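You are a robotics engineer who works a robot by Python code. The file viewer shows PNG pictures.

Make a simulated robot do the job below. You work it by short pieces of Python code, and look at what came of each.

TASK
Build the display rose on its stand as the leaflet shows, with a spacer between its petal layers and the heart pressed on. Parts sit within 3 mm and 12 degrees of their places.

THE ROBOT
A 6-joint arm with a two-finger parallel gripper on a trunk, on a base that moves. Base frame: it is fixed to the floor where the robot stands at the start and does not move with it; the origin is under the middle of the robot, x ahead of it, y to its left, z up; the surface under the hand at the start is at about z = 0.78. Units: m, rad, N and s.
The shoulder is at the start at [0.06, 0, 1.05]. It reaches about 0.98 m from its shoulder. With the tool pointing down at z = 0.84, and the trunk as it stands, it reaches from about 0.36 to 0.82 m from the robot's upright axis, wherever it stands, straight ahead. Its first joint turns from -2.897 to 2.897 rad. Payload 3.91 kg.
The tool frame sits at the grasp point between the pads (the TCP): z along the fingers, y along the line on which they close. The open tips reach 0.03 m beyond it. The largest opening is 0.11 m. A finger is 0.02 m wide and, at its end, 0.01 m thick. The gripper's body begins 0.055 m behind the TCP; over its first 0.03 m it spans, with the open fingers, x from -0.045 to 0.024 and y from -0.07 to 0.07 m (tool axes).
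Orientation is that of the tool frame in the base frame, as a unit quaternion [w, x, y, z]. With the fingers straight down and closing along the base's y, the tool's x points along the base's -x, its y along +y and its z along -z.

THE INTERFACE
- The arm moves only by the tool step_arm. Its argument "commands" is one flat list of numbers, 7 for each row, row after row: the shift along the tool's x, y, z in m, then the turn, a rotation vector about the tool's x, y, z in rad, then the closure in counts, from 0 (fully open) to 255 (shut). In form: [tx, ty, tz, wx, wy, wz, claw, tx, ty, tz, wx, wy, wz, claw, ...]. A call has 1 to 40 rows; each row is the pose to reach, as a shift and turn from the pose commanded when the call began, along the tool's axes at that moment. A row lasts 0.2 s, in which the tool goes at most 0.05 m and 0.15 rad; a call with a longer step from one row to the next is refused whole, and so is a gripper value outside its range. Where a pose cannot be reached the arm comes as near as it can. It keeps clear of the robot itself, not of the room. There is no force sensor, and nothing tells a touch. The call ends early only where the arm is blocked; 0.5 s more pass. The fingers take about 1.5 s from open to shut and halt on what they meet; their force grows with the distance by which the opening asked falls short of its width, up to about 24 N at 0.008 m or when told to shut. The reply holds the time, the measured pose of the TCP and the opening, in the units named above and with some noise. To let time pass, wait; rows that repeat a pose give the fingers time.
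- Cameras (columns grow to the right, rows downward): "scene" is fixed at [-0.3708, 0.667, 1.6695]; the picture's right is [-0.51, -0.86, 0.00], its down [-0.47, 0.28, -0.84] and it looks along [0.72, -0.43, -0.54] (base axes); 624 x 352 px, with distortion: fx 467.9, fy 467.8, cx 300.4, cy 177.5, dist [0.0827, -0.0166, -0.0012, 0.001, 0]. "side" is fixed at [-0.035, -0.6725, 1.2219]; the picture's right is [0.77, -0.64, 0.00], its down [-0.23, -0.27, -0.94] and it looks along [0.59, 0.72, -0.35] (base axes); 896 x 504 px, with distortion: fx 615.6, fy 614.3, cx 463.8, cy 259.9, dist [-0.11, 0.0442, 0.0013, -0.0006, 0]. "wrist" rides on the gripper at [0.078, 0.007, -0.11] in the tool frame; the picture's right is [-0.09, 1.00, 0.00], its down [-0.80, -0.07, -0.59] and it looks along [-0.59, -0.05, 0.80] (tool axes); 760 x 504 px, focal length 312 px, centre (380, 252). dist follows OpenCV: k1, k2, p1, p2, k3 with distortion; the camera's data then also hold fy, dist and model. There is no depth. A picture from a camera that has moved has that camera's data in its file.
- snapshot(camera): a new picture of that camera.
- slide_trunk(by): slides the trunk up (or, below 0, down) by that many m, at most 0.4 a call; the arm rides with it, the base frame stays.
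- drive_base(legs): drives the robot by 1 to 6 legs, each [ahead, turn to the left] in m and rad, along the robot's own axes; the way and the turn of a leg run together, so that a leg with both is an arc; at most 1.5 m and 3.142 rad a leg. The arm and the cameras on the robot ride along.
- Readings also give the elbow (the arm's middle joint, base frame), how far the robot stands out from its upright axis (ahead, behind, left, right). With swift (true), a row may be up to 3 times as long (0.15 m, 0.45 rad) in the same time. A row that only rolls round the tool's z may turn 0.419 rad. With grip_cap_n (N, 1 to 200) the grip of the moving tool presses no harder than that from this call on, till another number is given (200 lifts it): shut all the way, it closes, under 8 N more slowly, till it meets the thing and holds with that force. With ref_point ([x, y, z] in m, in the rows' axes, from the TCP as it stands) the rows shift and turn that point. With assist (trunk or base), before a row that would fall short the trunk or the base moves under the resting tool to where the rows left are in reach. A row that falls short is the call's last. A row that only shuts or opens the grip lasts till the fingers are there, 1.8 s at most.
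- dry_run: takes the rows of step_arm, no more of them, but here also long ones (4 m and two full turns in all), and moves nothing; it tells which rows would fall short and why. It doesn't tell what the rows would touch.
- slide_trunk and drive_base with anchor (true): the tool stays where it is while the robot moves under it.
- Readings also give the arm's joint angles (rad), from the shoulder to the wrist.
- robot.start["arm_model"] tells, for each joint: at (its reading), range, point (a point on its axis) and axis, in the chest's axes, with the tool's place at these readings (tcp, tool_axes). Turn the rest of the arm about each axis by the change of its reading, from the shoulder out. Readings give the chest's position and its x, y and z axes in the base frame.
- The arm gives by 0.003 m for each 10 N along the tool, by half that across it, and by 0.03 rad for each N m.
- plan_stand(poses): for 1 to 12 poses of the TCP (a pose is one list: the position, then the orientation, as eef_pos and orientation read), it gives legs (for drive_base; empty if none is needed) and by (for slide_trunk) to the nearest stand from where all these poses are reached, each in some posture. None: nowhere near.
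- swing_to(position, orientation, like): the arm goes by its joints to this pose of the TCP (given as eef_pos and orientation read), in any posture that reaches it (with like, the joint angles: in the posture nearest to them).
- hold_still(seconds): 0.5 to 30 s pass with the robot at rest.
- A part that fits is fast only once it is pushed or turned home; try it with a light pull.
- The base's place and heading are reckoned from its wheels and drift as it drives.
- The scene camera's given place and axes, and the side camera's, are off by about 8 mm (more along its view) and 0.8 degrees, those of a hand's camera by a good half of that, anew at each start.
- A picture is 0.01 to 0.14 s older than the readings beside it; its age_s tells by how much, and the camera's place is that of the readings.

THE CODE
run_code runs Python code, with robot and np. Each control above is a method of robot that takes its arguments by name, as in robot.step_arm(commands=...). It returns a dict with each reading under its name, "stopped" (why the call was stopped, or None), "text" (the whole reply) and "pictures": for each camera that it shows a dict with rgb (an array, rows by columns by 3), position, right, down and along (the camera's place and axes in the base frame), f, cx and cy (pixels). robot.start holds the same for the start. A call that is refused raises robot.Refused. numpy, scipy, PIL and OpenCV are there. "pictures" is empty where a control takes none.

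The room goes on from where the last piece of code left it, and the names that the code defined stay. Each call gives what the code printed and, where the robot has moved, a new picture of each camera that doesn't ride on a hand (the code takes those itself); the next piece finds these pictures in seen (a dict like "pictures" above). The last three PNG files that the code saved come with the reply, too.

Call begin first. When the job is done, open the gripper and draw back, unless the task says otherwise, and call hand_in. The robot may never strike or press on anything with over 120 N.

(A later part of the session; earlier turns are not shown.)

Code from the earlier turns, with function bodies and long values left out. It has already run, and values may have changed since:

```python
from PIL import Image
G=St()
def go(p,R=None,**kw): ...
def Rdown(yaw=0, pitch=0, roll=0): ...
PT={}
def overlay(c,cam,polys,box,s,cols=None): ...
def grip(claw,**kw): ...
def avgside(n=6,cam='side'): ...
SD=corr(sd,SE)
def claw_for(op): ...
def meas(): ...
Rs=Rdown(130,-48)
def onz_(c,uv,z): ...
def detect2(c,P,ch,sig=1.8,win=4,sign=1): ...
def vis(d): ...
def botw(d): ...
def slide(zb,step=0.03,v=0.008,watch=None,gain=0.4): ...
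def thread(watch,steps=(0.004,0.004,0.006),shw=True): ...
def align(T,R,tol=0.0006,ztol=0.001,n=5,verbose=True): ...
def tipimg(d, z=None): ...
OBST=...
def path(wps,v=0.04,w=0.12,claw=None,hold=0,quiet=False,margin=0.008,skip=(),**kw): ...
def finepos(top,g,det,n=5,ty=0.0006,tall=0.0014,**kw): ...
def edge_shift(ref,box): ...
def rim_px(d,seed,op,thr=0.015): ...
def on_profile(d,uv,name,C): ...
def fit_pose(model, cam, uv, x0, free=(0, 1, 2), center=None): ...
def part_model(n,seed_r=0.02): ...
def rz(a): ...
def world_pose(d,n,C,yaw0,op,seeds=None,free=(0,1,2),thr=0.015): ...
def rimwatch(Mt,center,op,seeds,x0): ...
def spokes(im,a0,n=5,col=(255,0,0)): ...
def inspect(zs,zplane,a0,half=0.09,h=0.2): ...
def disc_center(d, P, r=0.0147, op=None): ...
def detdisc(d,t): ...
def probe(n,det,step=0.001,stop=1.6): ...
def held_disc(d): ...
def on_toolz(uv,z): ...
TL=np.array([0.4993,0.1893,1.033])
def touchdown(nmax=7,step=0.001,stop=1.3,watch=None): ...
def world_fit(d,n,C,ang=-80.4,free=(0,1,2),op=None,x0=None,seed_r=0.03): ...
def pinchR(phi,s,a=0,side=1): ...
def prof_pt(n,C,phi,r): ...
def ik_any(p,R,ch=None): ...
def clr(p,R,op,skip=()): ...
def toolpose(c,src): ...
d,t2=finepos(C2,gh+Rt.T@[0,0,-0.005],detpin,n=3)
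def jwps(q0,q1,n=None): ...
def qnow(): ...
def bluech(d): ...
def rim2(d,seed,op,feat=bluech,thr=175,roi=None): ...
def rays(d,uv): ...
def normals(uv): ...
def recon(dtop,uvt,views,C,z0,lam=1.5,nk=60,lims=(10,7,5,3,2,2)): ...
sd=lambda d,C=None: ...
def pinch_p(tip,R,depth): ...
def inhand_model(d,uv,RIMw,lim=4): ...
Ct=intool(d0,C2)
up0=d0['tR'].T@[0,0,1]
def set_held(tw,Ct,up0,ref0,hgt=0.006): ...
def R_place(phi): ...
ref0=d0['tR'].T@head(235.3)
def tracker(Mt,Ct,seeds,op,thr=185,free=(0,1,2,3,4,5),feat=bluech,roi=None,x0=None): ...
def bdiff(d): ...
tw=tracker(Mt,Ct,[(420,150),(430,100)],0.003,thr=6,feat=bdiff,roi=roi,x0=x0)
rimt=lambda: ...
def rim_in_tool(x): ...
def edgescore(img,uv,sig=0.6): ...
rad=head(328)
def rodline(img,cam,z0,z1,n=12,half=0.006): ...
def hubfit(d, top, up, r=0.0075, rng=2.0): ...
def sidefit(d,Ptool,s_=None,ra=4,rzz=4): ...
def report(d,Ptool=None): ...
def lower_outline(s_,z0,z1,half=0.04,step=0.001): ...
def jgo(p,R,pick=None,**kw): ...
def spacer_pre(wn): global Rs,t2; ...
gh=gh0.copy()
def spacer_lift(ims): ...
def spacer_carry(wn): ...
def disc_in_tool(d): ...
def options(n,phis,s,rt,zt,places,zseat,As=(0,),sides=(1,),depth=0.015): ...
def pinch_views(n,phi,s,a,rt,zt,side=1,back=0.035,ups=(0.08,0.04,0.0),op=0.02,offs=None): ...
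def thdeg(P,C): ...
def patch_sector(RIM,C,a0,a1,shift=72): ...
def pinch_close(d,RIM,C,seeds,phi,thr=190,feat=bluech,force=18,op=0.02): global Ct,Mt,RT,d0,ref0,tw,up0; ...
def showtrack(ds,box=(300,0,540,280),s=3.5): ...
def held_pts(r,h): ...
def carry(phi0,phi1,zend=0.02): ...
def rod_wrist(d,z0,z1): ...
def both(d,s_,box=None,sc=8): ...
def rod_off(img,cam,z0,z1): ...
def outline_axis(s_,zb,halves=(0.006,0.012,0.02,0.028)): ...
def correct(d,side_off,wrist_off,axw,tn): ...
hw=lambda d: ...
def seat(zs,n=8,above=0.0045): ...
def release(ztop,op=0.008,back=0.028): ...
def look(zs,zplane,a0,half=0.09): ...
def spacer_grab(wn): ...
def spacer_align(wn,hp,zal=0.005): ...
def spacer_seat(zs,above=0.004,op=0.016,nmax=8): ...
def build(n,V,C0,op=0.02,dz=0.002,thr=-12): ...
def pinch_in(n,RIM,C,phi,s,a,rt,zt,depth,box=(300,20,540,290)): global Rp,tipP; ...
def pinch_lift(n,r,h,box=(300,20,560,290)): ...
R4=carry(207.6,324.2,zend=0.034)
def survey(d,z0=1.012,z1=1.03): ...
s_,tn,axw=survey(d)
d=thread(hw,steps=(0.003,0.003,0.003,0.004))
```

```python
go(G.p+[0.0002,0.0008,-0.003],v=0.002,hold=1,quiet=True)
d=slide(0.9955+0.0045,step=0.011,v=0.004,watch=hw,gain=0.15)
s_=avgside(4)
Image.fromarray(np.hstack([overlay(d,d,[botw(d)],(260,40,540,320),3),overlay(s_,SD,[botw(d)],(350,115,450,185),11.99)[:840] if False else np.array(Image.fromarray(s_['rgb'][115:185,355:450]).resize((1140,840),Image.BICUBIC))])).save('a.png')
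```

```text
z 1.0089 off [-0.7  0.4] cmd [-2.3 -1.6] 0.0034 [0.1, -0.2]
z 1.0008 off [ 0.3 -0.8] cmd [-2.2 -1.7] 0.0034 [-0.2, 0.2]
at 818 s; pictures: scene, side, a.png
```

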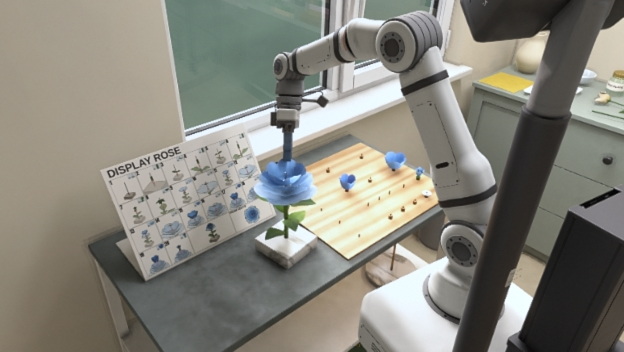

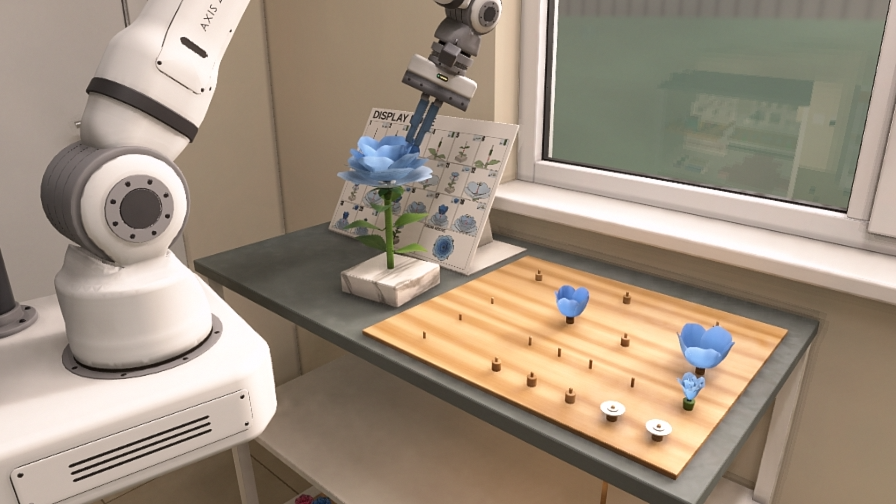

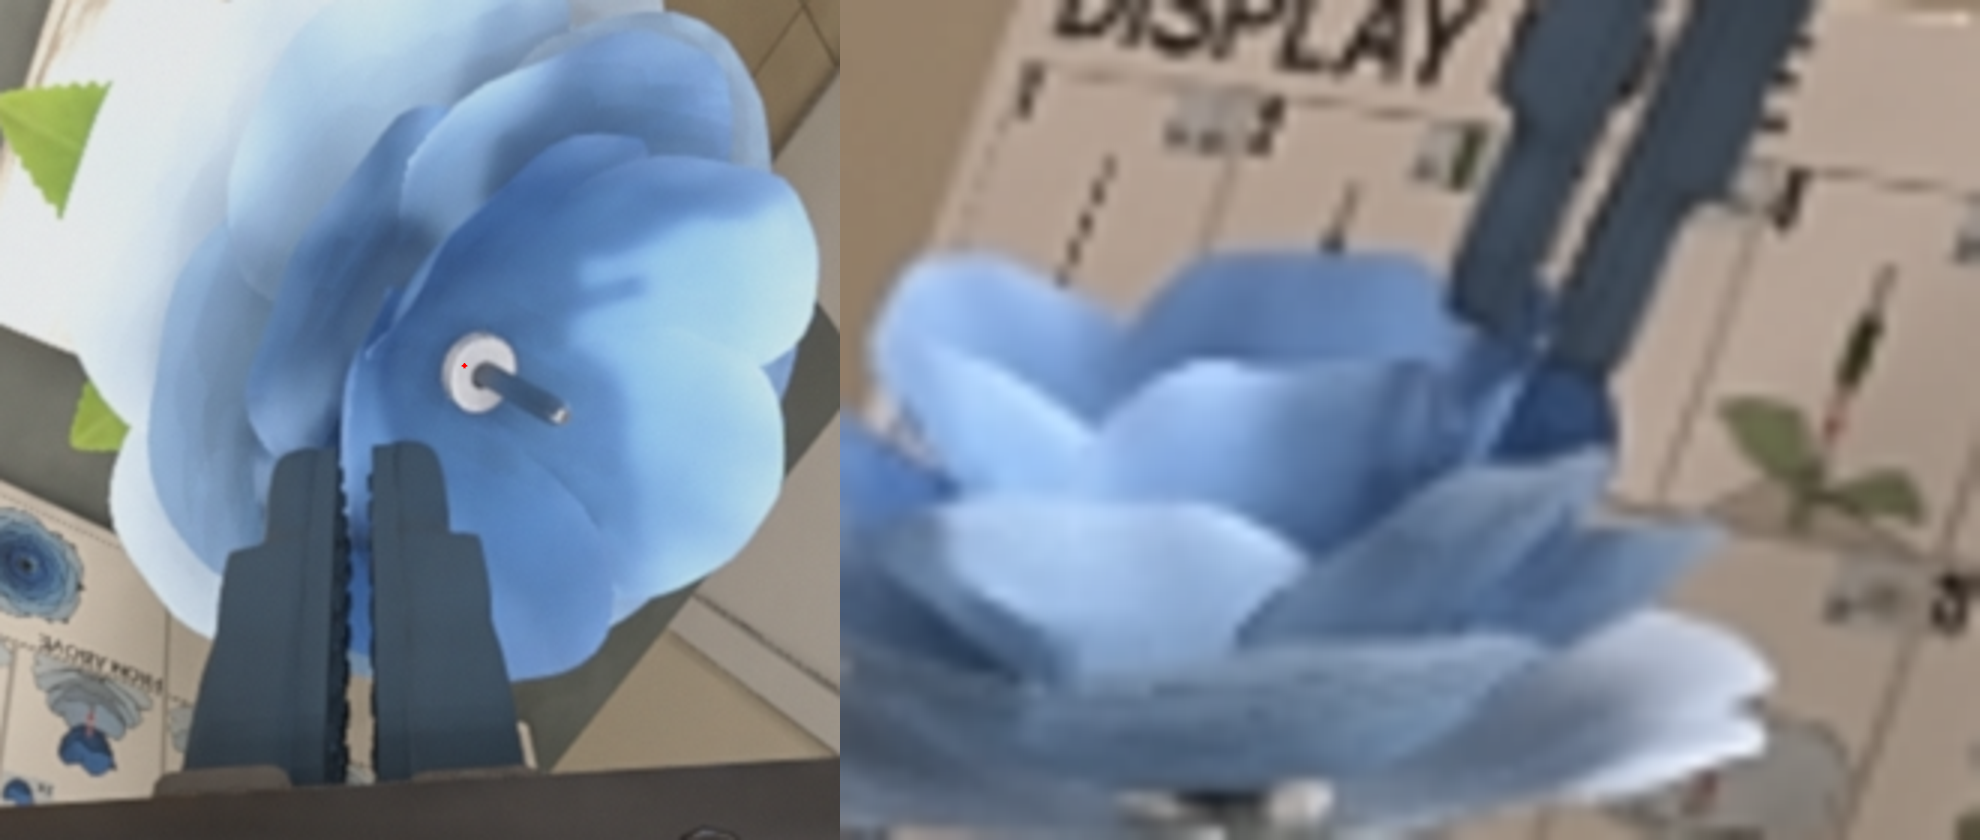

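```python
d=seat(0.9955,n=7,above=0.005)
da,db,dc=release(1.044,op=0.008,back=0.024)
d=look([0.9955,1.033],1.033,0)
```

```text
1.0 [2.7 1.1 1.1] [-0.2, 0.4] 0.0034
0.998 [2.3 1.6 0.1] [-0.3, 0.4] 0.0034
0.998 [2.3 1.6 1.1] [-0.3, 0.4] 0.0034
0.9977 [2.8 1.  1.8] [-0.4, 0.6] 0.0034
0.9972 [2.7 1.1 2.3] [-0.5, 1.0] 0.0034
0.0069
at [0.5418 0.1959 1.105 ] err mm [ 3.   3.9 -1. ] rot [-0.     0.011  0.005] open 0.0069 t 826.9
at 829 s; pictures: scene, side, a.png
```

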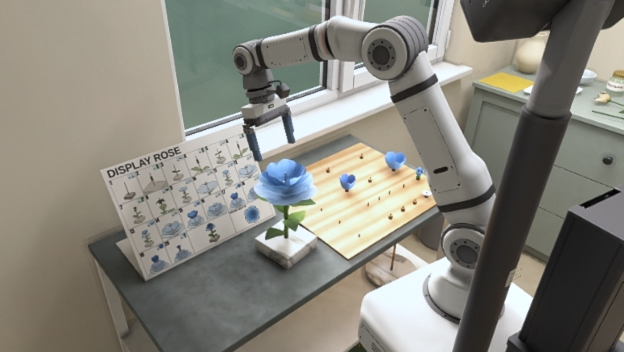

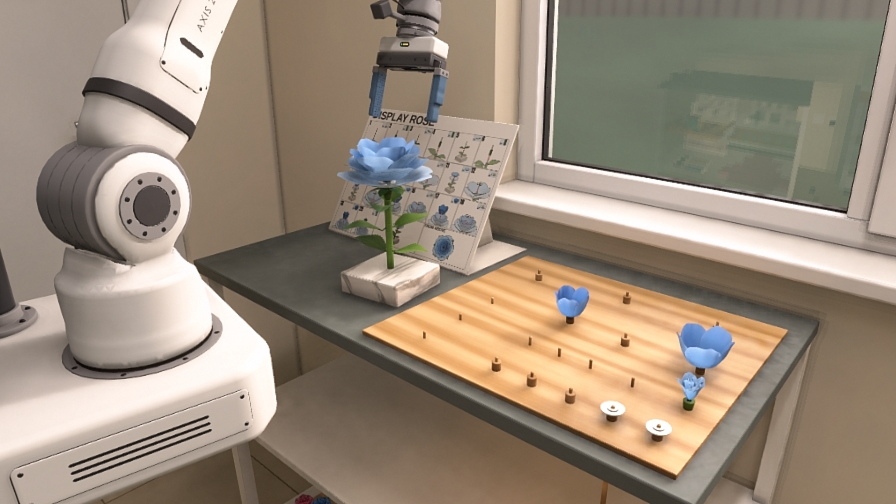

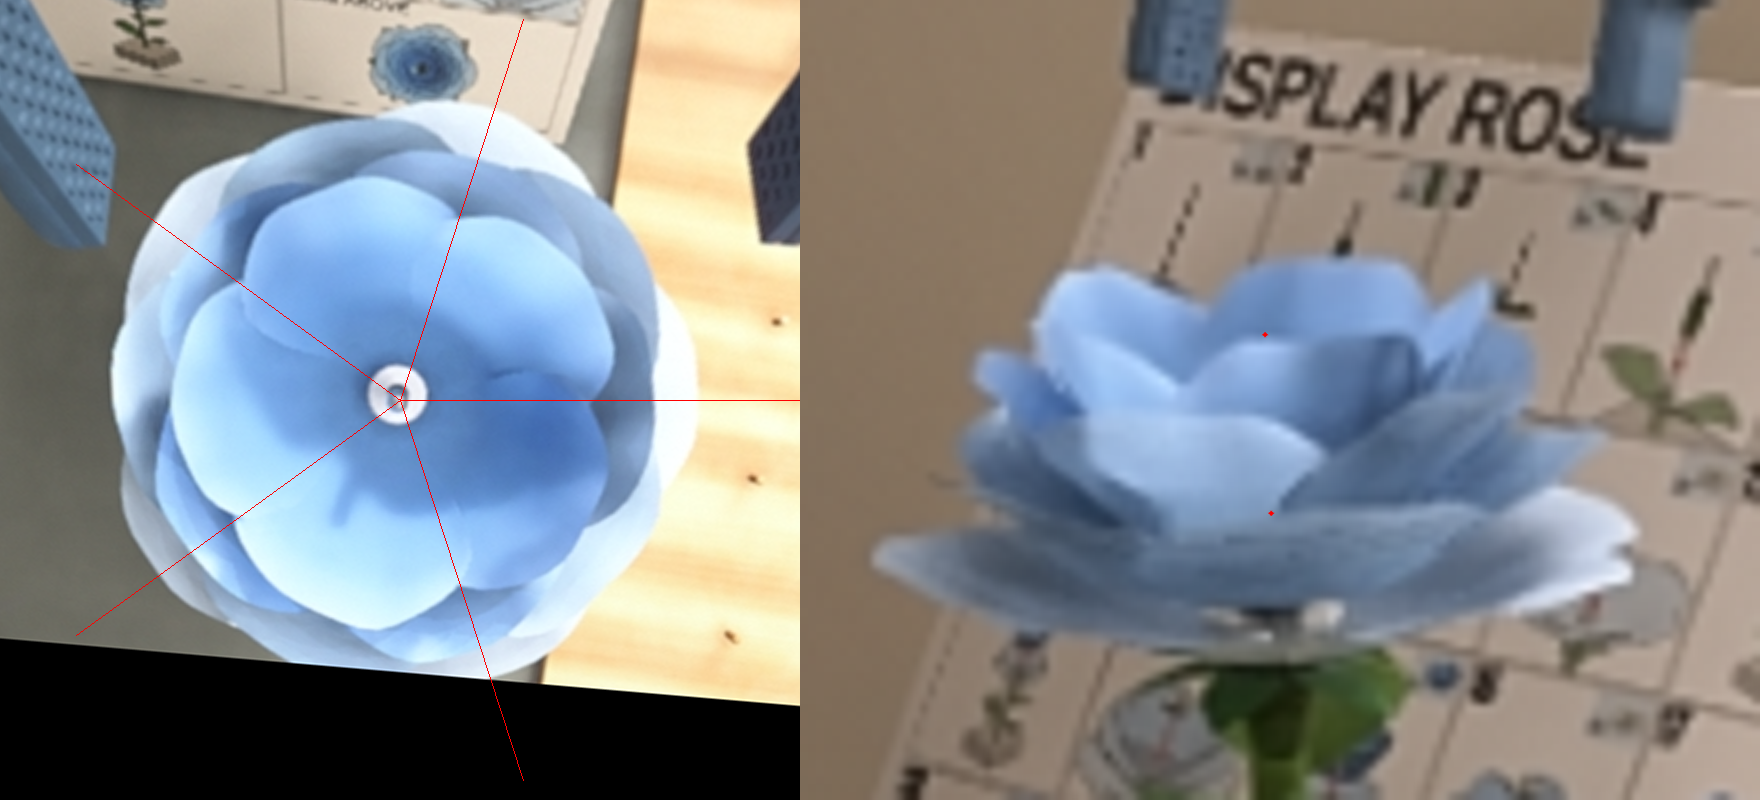

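```python
def spacer_pre(wn):
    global t2,Rs
    Rs=Rdown(0,0); top=np.r_[PT[wn][:2],0.8033]; G.skip={wn,'board'}
    z=max(G.p[2],OBST['rose'][3]+0.06)
    path([(np.r_[G.p[:2],z],G.R),(np.r_[0.5,0.0,z],Rs),(np.r_[top[:2],0.95],Rs),(top+[0,0,0.03]-Rs@gh,Rs,0.025)],v=0.045,claw=claw_for(0.019),hold=1,quiet=True,grip_cap_n=200)
    d=meas(); t=onz_(d,detdisc(d,top),top[2]); print(t)
    go(G.p+(t+[0,0,0.01]-Rs@gh-d['tp']),v=0.008,hold=1,quiet=True)
    d,t2=finepos(t,gh+[0,0,0.004],detdisc)
    return d
d=spacer_pre('w4'); d=spacer_grab('w4')
```

```text
[ 0.481  -0.3149  0.8033]
  grasp err tool [0.4 0.  6. ] world [-0.4  0.  -6. ]
  grasp err tool [-0.4 -0.4  0. ] world [ 0.4 -0.4 -0. ]
cmd 0.8053 meas 0.8060 diff 0.7 part in tool [-1.  -0.3 32.7]
cmd 0.8043 meas 0.8049 diff 0.6 part in tool [-0.3 -0.  31.6]
cmd 0.8033 meas 0.8034 diff 0.1 part in tool [-0.1 -0.  30.1]
cmd 0.8023 meas 0.8035 diff 1.2 part in tool [-0.1  0.1 30.2]
cmd 0.8013 meas 0.8032 diff 1.9 part in tool [-0.   0.  29.9]
cmd 0.8003 meas 0.8030 diff 2.7 part in tool [ 0.1  0.1 29.7]
opening 0.0116 0.0119
0.8052 0.0118 [379.8076 207.4618] (array([-0.0003,  0.001 ,  0.03  ]), np.float64(0.014821133683516426), 14)
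0.8067 0.0118 [380.3362 208.2928] (array([-0.0003,  0.001 ,  0.03  ]), np.float64(0.014851642843121514), 14)
0.8092 0.0118 [379.9288 207.7052] (array([-0.0002,  0.0007,  0.03  ]), np.float64(0.014837651111562699), 13)
at 844 s; pictures: scene, side, a.png
```

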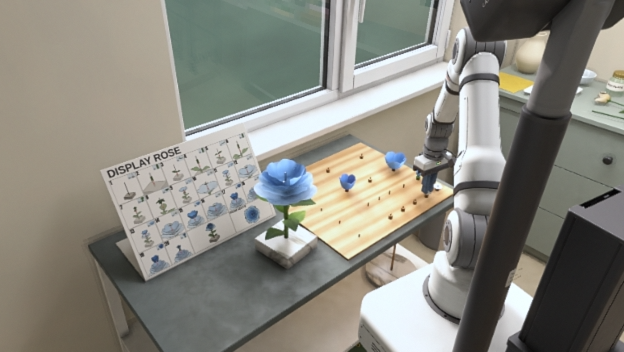

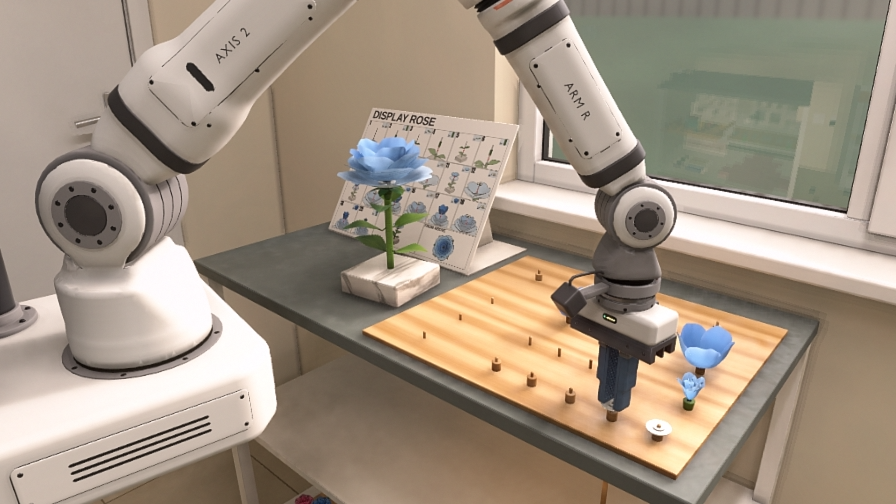

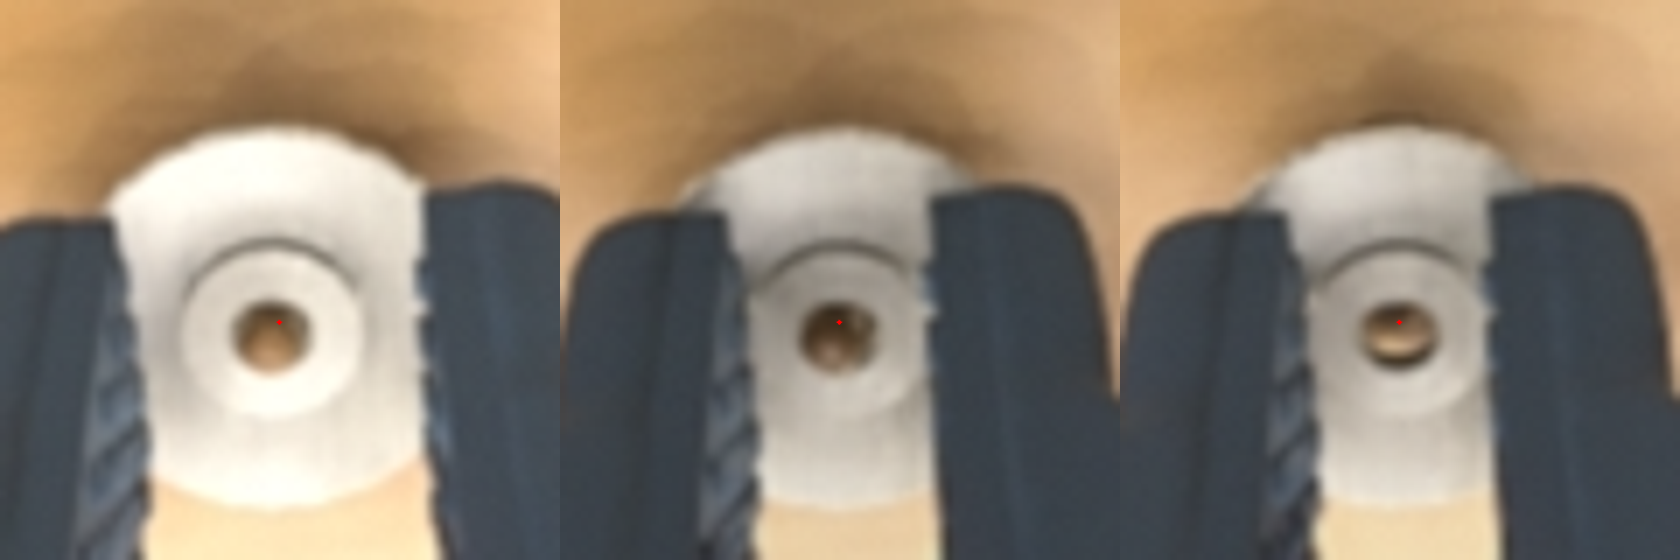

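```python
d=spacer_align('w4',(379.9,207.9))
```

```text
0.0118
[379.4084 211.0331] 0.0118
[-0.0028  0.0001  0.0308]
0.0118 [380.2459 211.8467]
  off [ -2.6  -0.8 -11.3] [ 0. -3.  0.]
  off [ 0.7 -0.8 -0.1] [ 1. -5. -0.]
  off [ 0.2  0.5 -0.3] [ 1. -5. -1.]
  off [-0.5 -0.5 -0.3] [ 0. -4. -0.]
  off [-0.4 -0.9 -0.1] [ 1. -5. -1.]
at 856 s; pictures: scene, side, a.png
```

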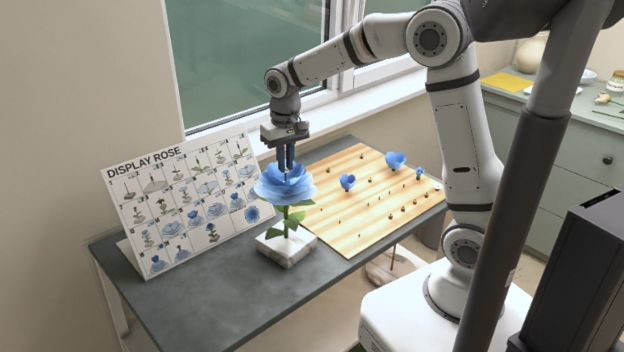

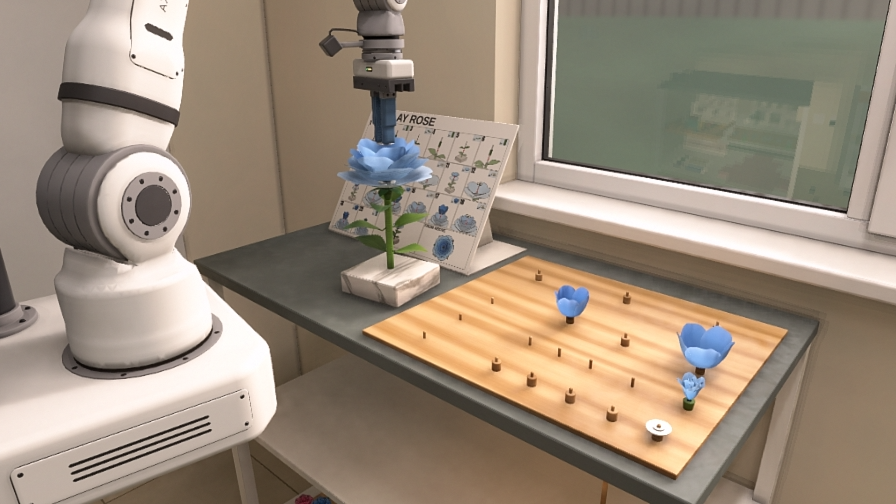

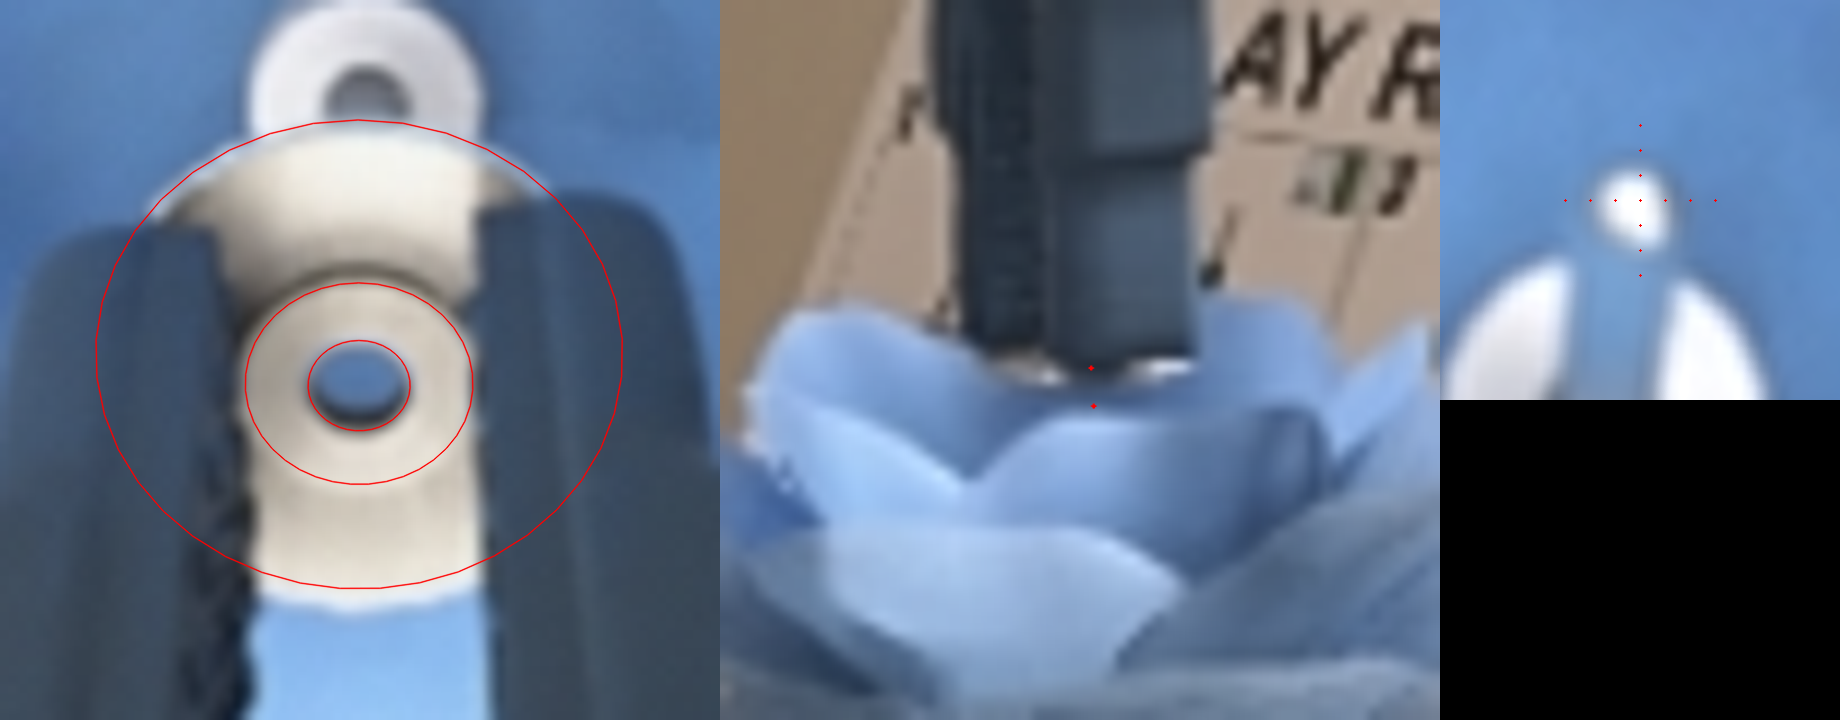

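```python
sw=edge_shift(d,(362,192,398,224))
go(G.p+[-0.0003,-0.0003,-0.002],v=0.002,hold=1,quiet=True)
d=thread(sw,steps=(0.002,0.003,0.003,0.004))
```

```text
(0.0, 0.0, 1.0)
[-0.5 -0.7  0.9] (0.0, 0.0, 1.0) 0.0118
[-0.2 -0.3 -1.3] (0.0, 0.1, 0.97) 0.0118
[-0.4  0.8 -4.4] (0.0, 0.5, 0.94) 0.0118
[-0.7  0.1 -9.9] (0.2, 0.6, 0.86) 0.0118
at 860 s; pictures: scene, side, a.png
```

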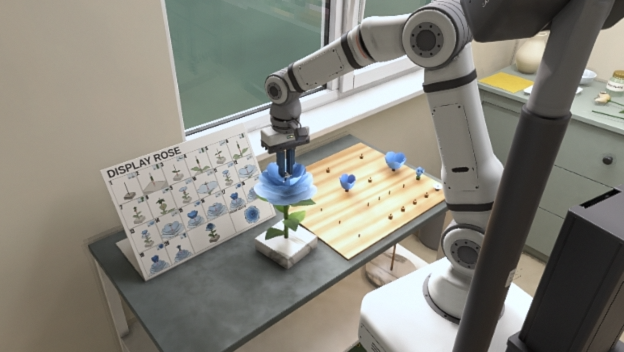

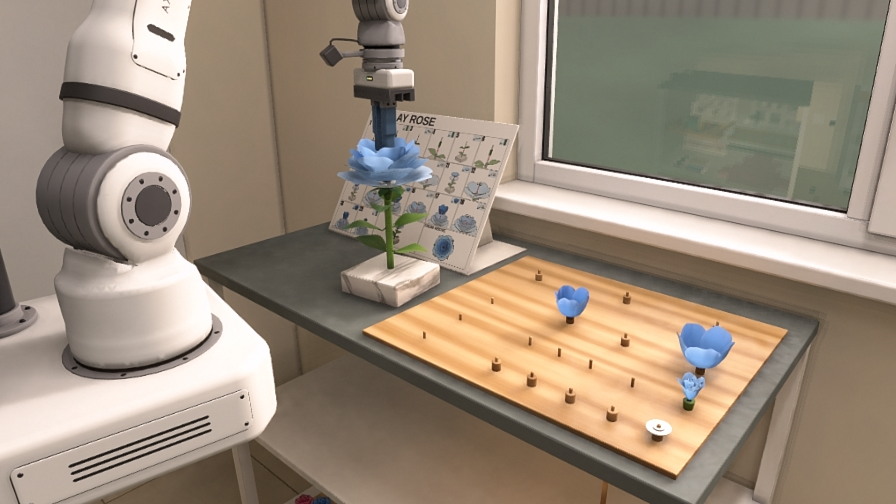

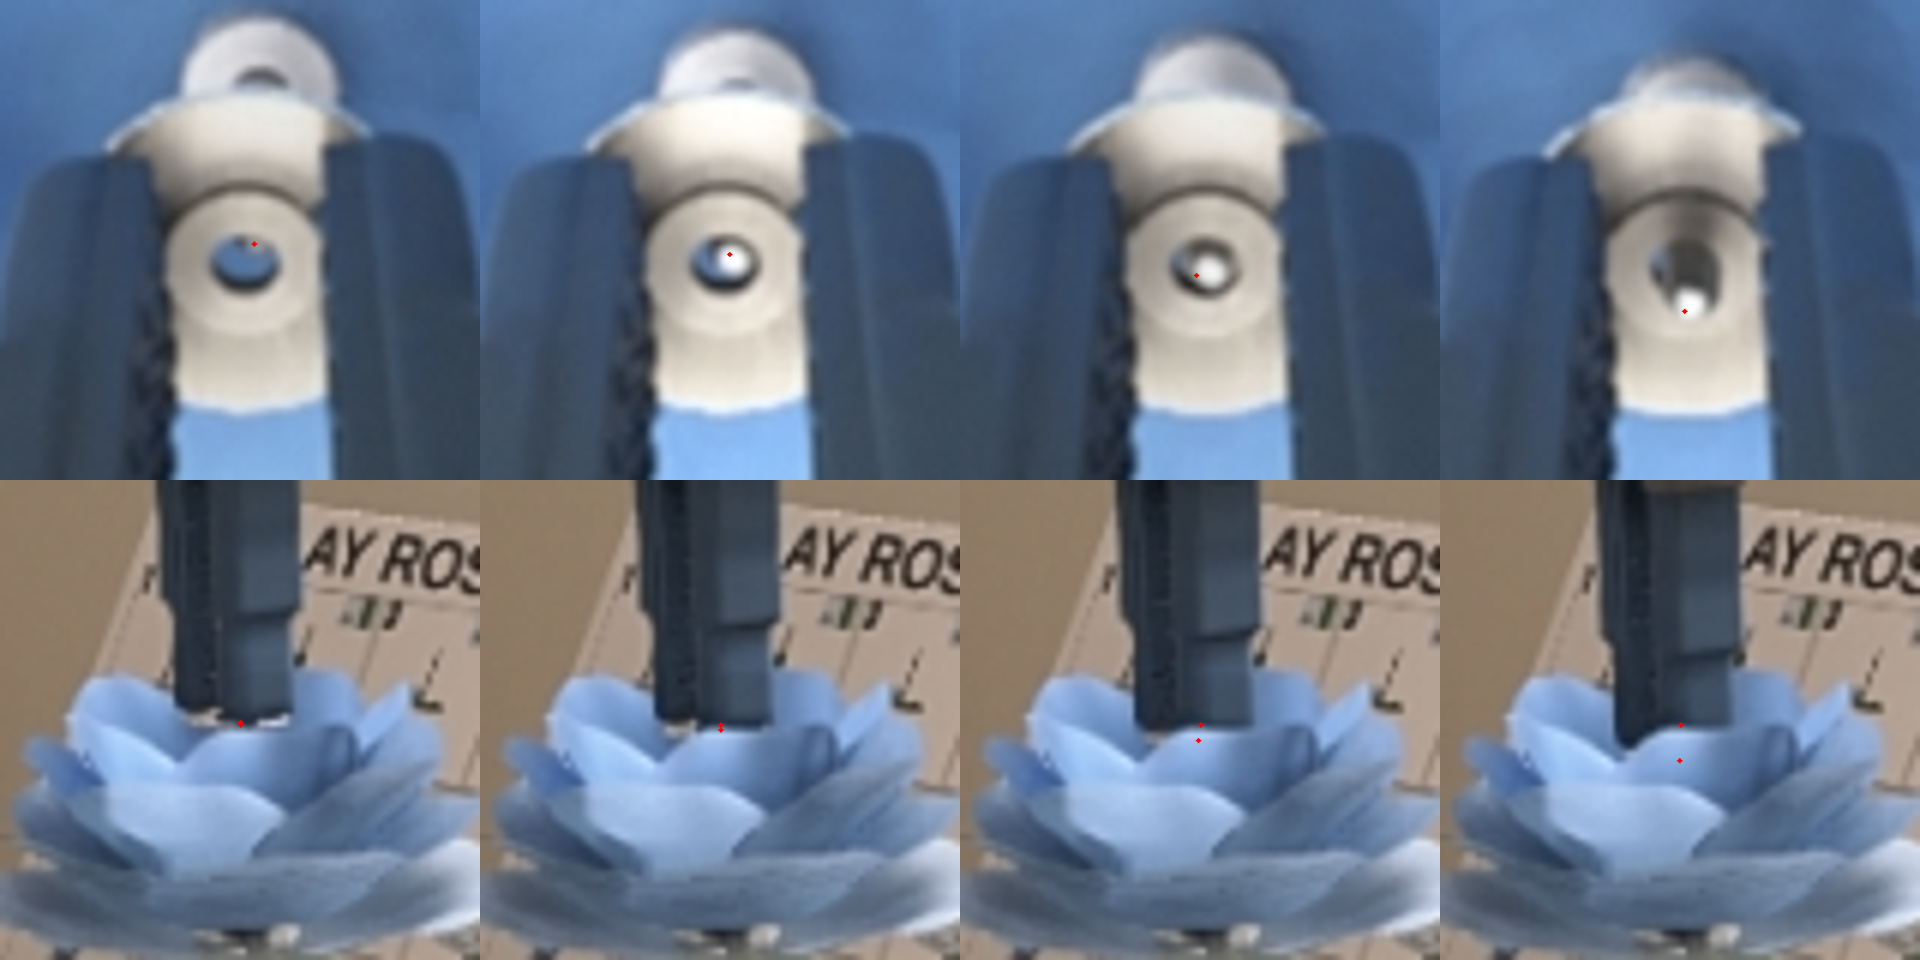

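```python
dc=spacer_seat(1.0022,above=0.005,op=0.0155)
```

```text
z 1.0109 off [ 0. -1.] cmd [-2.2 -1.8] 0.0118 
z 1.0058 off [0.1 0.2] cmd [-2.2 -1.6] 0.0118 
bot 1.0054 diff 0.8 0.0118 
bot 1.0040 diff 0.4 0.0118 
bot 1.0037 diff 1.0 0.0118 
bot 1.0023 diff 0.6 0.0118 
bot 1.0019 diff 1.3 0.0118 
bot 1.0020 diff 2.4 0.0118 
fingertips 1.0060441469044252
0.0156
at 869 s; pictures: scene, side, a.png
```

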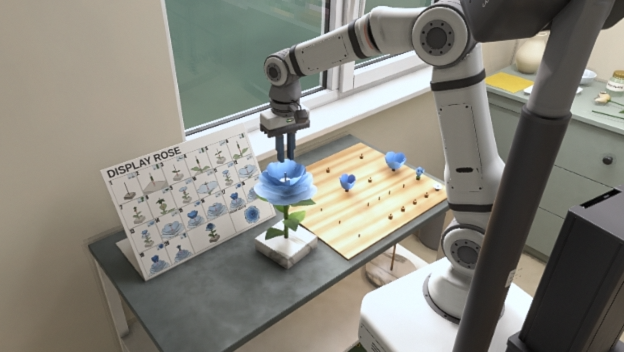

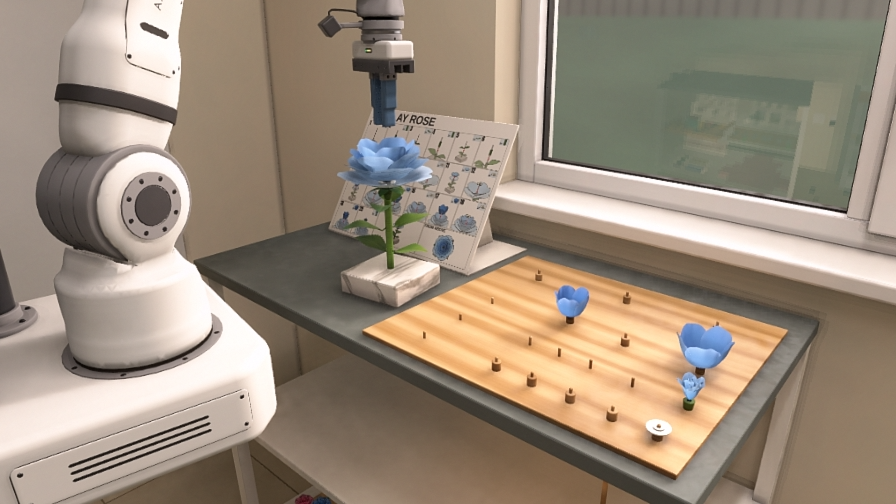

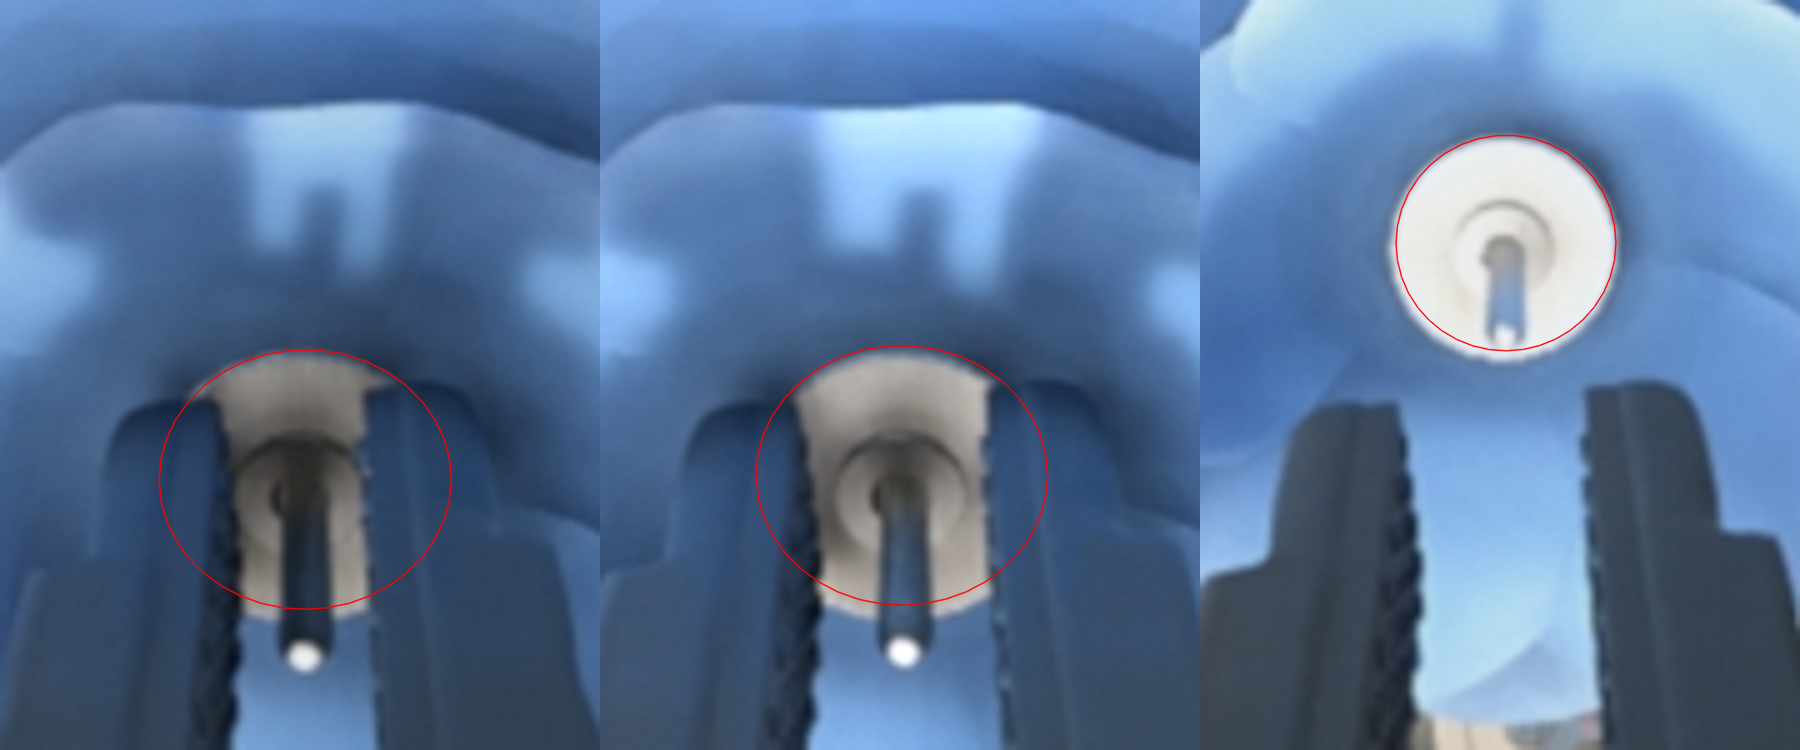

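```python
options('P5',(279.6,),75,0.037,0.848,(0.2,),1.005)
path([(G.p+[0,0,0.01],G.R),(np.array([0.58,-0.12,1.07]),Rdown(-20,0))],v=0.04,quiet=True)
R_=pinchR(279.6,75,0,1); yv=R_[:,1]; xv=R_[:,0]
V5,R5=pinch_views('P5',279.6,75,0,0.037,0.848,offs=[yv*0.075+[0,0,0.02]+xv*0.02,yv*0.04+[0,0,0.015]+xv*0.03,yv*0.02+[0,0,0.005]-xv*0.02,np.zeros(3)])
RIM5,C5=build('P5',V5,PT['P5'])
Image.fromarray(np.hstack([overlay(d,d,list(RIM5[::5])+[C5],(240,60,490,280),2) for d in V5])).save('a.png')
```

```text
pick 1 0 279.6 [(45, 'board'), (63, 'H'), (151, 'w5')] [([0.6, 1.2, 0.78, 0.19, 1.35, -0.83], 0.65)]
  place 0.2 1.05 [(184, 'leaflet')] [([-0.3, 0.4, 1.5, 0.1, 1.5, -1.3], 0.55)]
  place 0.2 1.005 [(161, 'leaflet')] [([-0.3, 0.5, 1.6, 0.1, 1.4, -1.3], 0.66)]
at [ 0.58 -0.12  1.07] err mm [ 3.9  4.  -0.8] rot [-0.001  0.008  0.005] open 0.0155 t 871.5
at [ 0.6312 -0.3094  0.9385] err mm [ 2.7  1.  -1.4] rot [0.001 0.012 0.006] open 0.0197 t 874.0
hub [ 0.6538 -0.3269  0.8096] [0.0003 0.0002 0.0006 0.0007]
rms 0.8180946847202711 410
0 35.3 49.5 | 8 35.2 48.4 | 16 35.4 44.4 | 24 34.3 40.1 | 32 35.8 41.2 | 40 37.1 44.8 | 48 36.7 46.9 | 56 36.7 47.5 | 64 36.6 48.3 | 72 35.4 49.5 | 80 35.1 48.8 | 88 35.2 43.9 | 96 34.6 38.4 | 104 35.8 40.0 | 112 37.1 43.3 | 120 36.8 46.3 | 128 36.1 48.3 | 136 36.1 48.8 | 144 35.4 48.4 | 152 35.0 47.1 | 160 35.7 44.0 | 168 35.0 40.3 | 176 35.0 41.2 | 184 36.1 44.3 | 192 36.1 45.9 | 200 36.8 46.5 | 208 37.5 46.8 | 216 36.7 46.9 | 224 36.1 45.2 | 232 35.9 38.6 | 240 35.2 34.4 | 248 35.4 40.1 | 256 36.0 43.9 | 264 35.9 46.3 | 272 35.4 48.5 | 280 36.0 48.5 | 288 36.3 47.3 | 296 35.9 45.7 | 304 36.0 43.7 | 312 34.9 41.5 | 320 35.6 41.0 | 328 37.4 42.7 | 336 37.1 44.5 | 344 36.6 46.0 | 352 36.3 47.7
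at 877 s; pictures: scene, side, a.png
```

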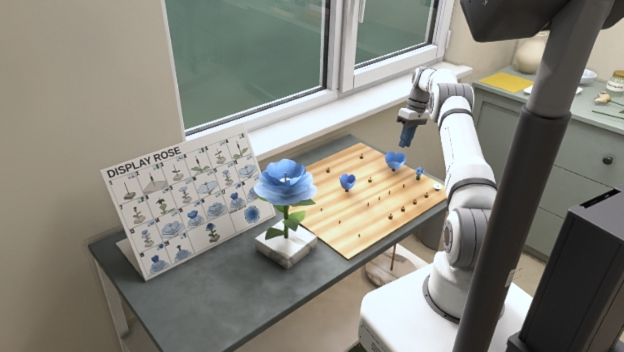

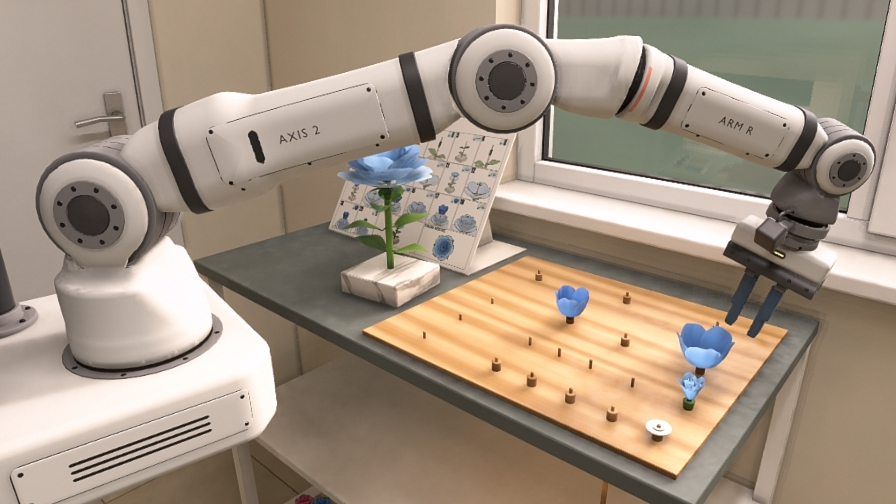

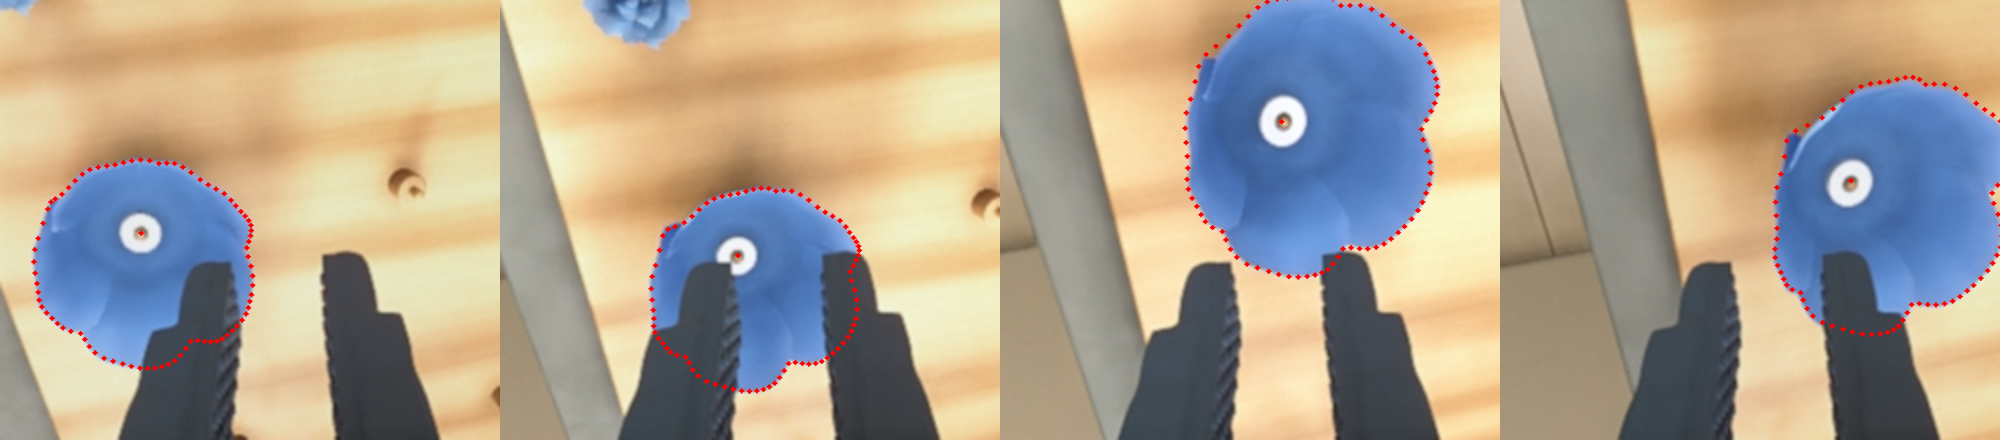

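```python
for x in (V5[0],V5[2],V5[3]): print(onz_(x,detect2(x,PT['P5'],2,sig=1.8,win=3),0.8065))
RIM5,C5=build('P5',[V5[0],V5[2],V5[3]],PT['P5'])
```

```text
[ 0.6546 -0.3267  0.8065]
[ 0.6539 -0.3255  0.8065]
[ 0.6554 -0.3258  0.8065]
hub [ 0.6538 -0.3268  0.8095] [0.0003 0.0006 0.0008]
rms 0.8454384863795321 410
0 35.5 48.2 | 8 35.3 47.9 | 16 34.9 46.8 | 24 33.3 45.7 | 32 35.3 44.7 | 40 37.0 45.1 | 48 36.8 46.6 | 56 36.8 47.3 | 64 36.6 48.1 | 72 35.4 49.3 | 80 35.1 48.5 | 88 35.3 43.7 | 96 34.6 38.1 | 104 35.9 39.8 | 112 37.1 43.1 | 120 36.8 46.2 | 128 36.2 48.2 | 136 36.1 48.5 | 144 35.5 48.0 | 152 35.1 46.7 | 160 35.7 43.7 | 168 35.0 40.2 | 176 35.0 41.2 | 184 36.1 44.2 | 192 36.1 46.1 | 200 36.8 46.8 | 208 37.4 46.9 | 216 36.7 47.0 | 224 36.0 45.5 | 232 35.7 39.7 | 240 35.2 34.4 | 248 35.4 40.0 | 256 36.0 43.9 | 264 35.9 46.4 | 272 35.5 48.4 | 280 36.1 48.2 | 288 36.4 47.1 | 296 35.9 45.6 | 304 36.0 43.7 | 312 34.9 41.6 | 320 35.6 41.2 | 328 37.4 43.0 | 336 37.1 44.7 | 344 36.6 46.0 | 352 36.4 47.2
at 877 s; pictures: none, as the robot has not moved
```

```python
C5b=np.array([0.6544,-0.3262,0.807]); RIM5=RIM5+np.r_[(C5b-C5)[:2],-0.001]; C5=C5b
d=pinch_in('P5',RIM5,C5,279.6,77,0,0.036,0.847,0.012,box=(300,60,540,290))
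```

```text
res [-0.2  0.9  0.3] [ 4. -5. -4.]
  res [ 0.5 -0.8  0.2] [-6. -0.  5.]
[0.597, 1.168, 0.0, 0.831, 0.173, 1.309, -0.819] [-0.0003 -0.0003  0.0206]
at 882 s; pictures: scene, side, a.png
```

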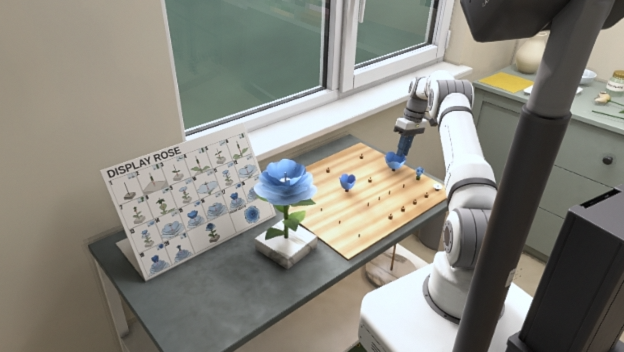

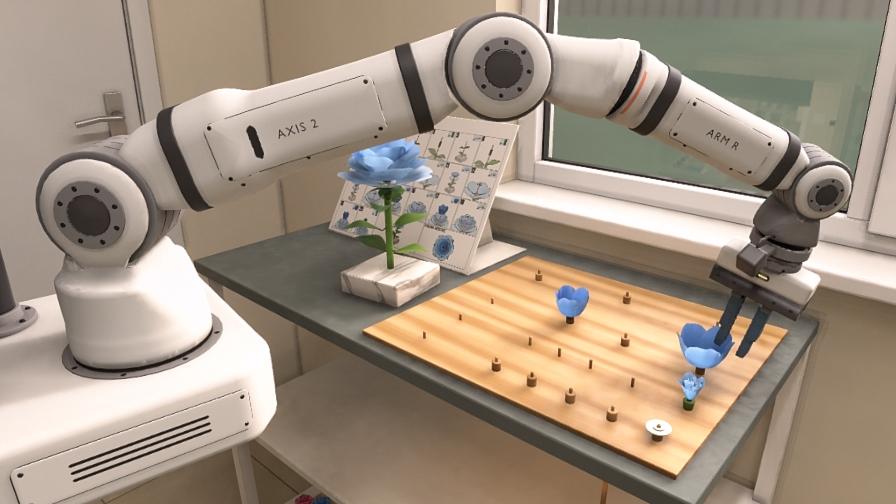

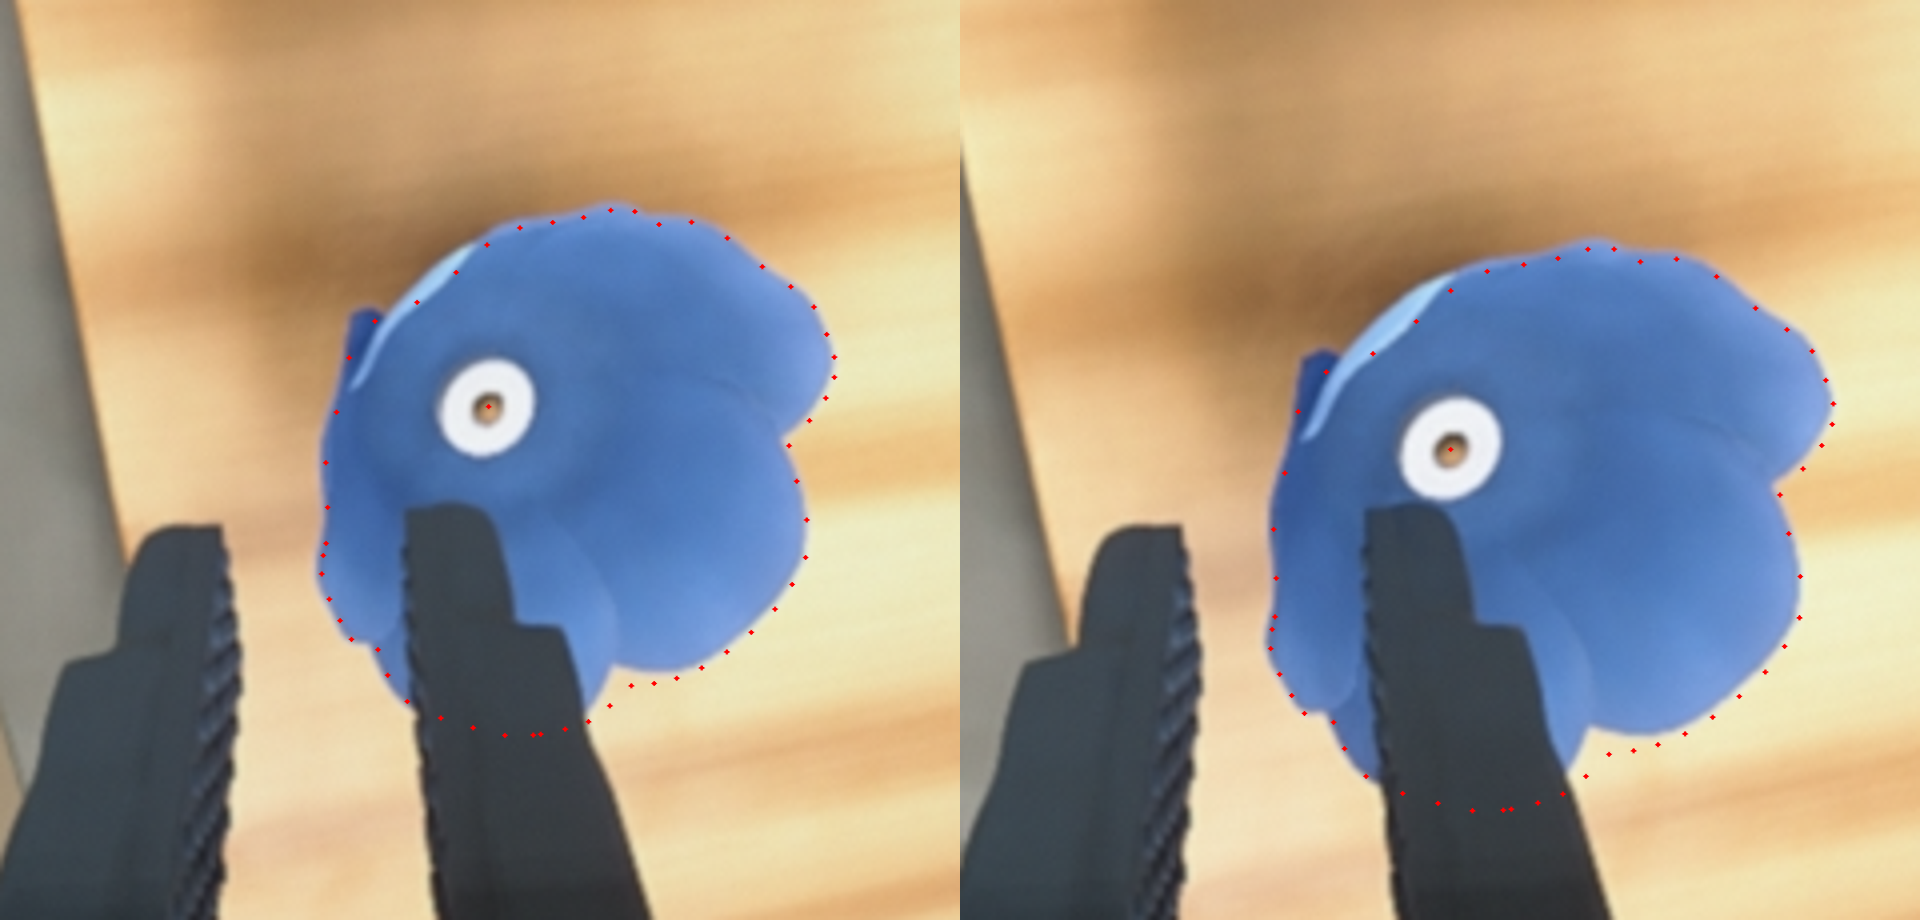

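```python
d1=pinch_close(d,RIM5,C5,[(450,150),(470,200),(400,160)],279.6,thr=-5,feat=bdiff)
print(grip(255,grip_cap_n=18)); d=meas(); print(tw(d)); showtrack([d1,d],(300,60,540,290))
```

```text
363 281
[-0.0001  0.0255  0.0678] ([0.0, 0.0, 0.0], [0.0, 0.0, 0.0], 0.0, 281)
0.0096
([0.1, -0.1, -0.0], [0.3, -0.0, 0.4], 0.08, 250)
0.0047
([-1.0, -0.3, -0.1], [0.4, -0.1, 0.0], 0.08, 212)
0.0036
([-0.5, -0.3, -0.1], [0.4, -0.5, 0.2], 0.08, 212)
at 885 s; pictures: scene, side, a.png
```

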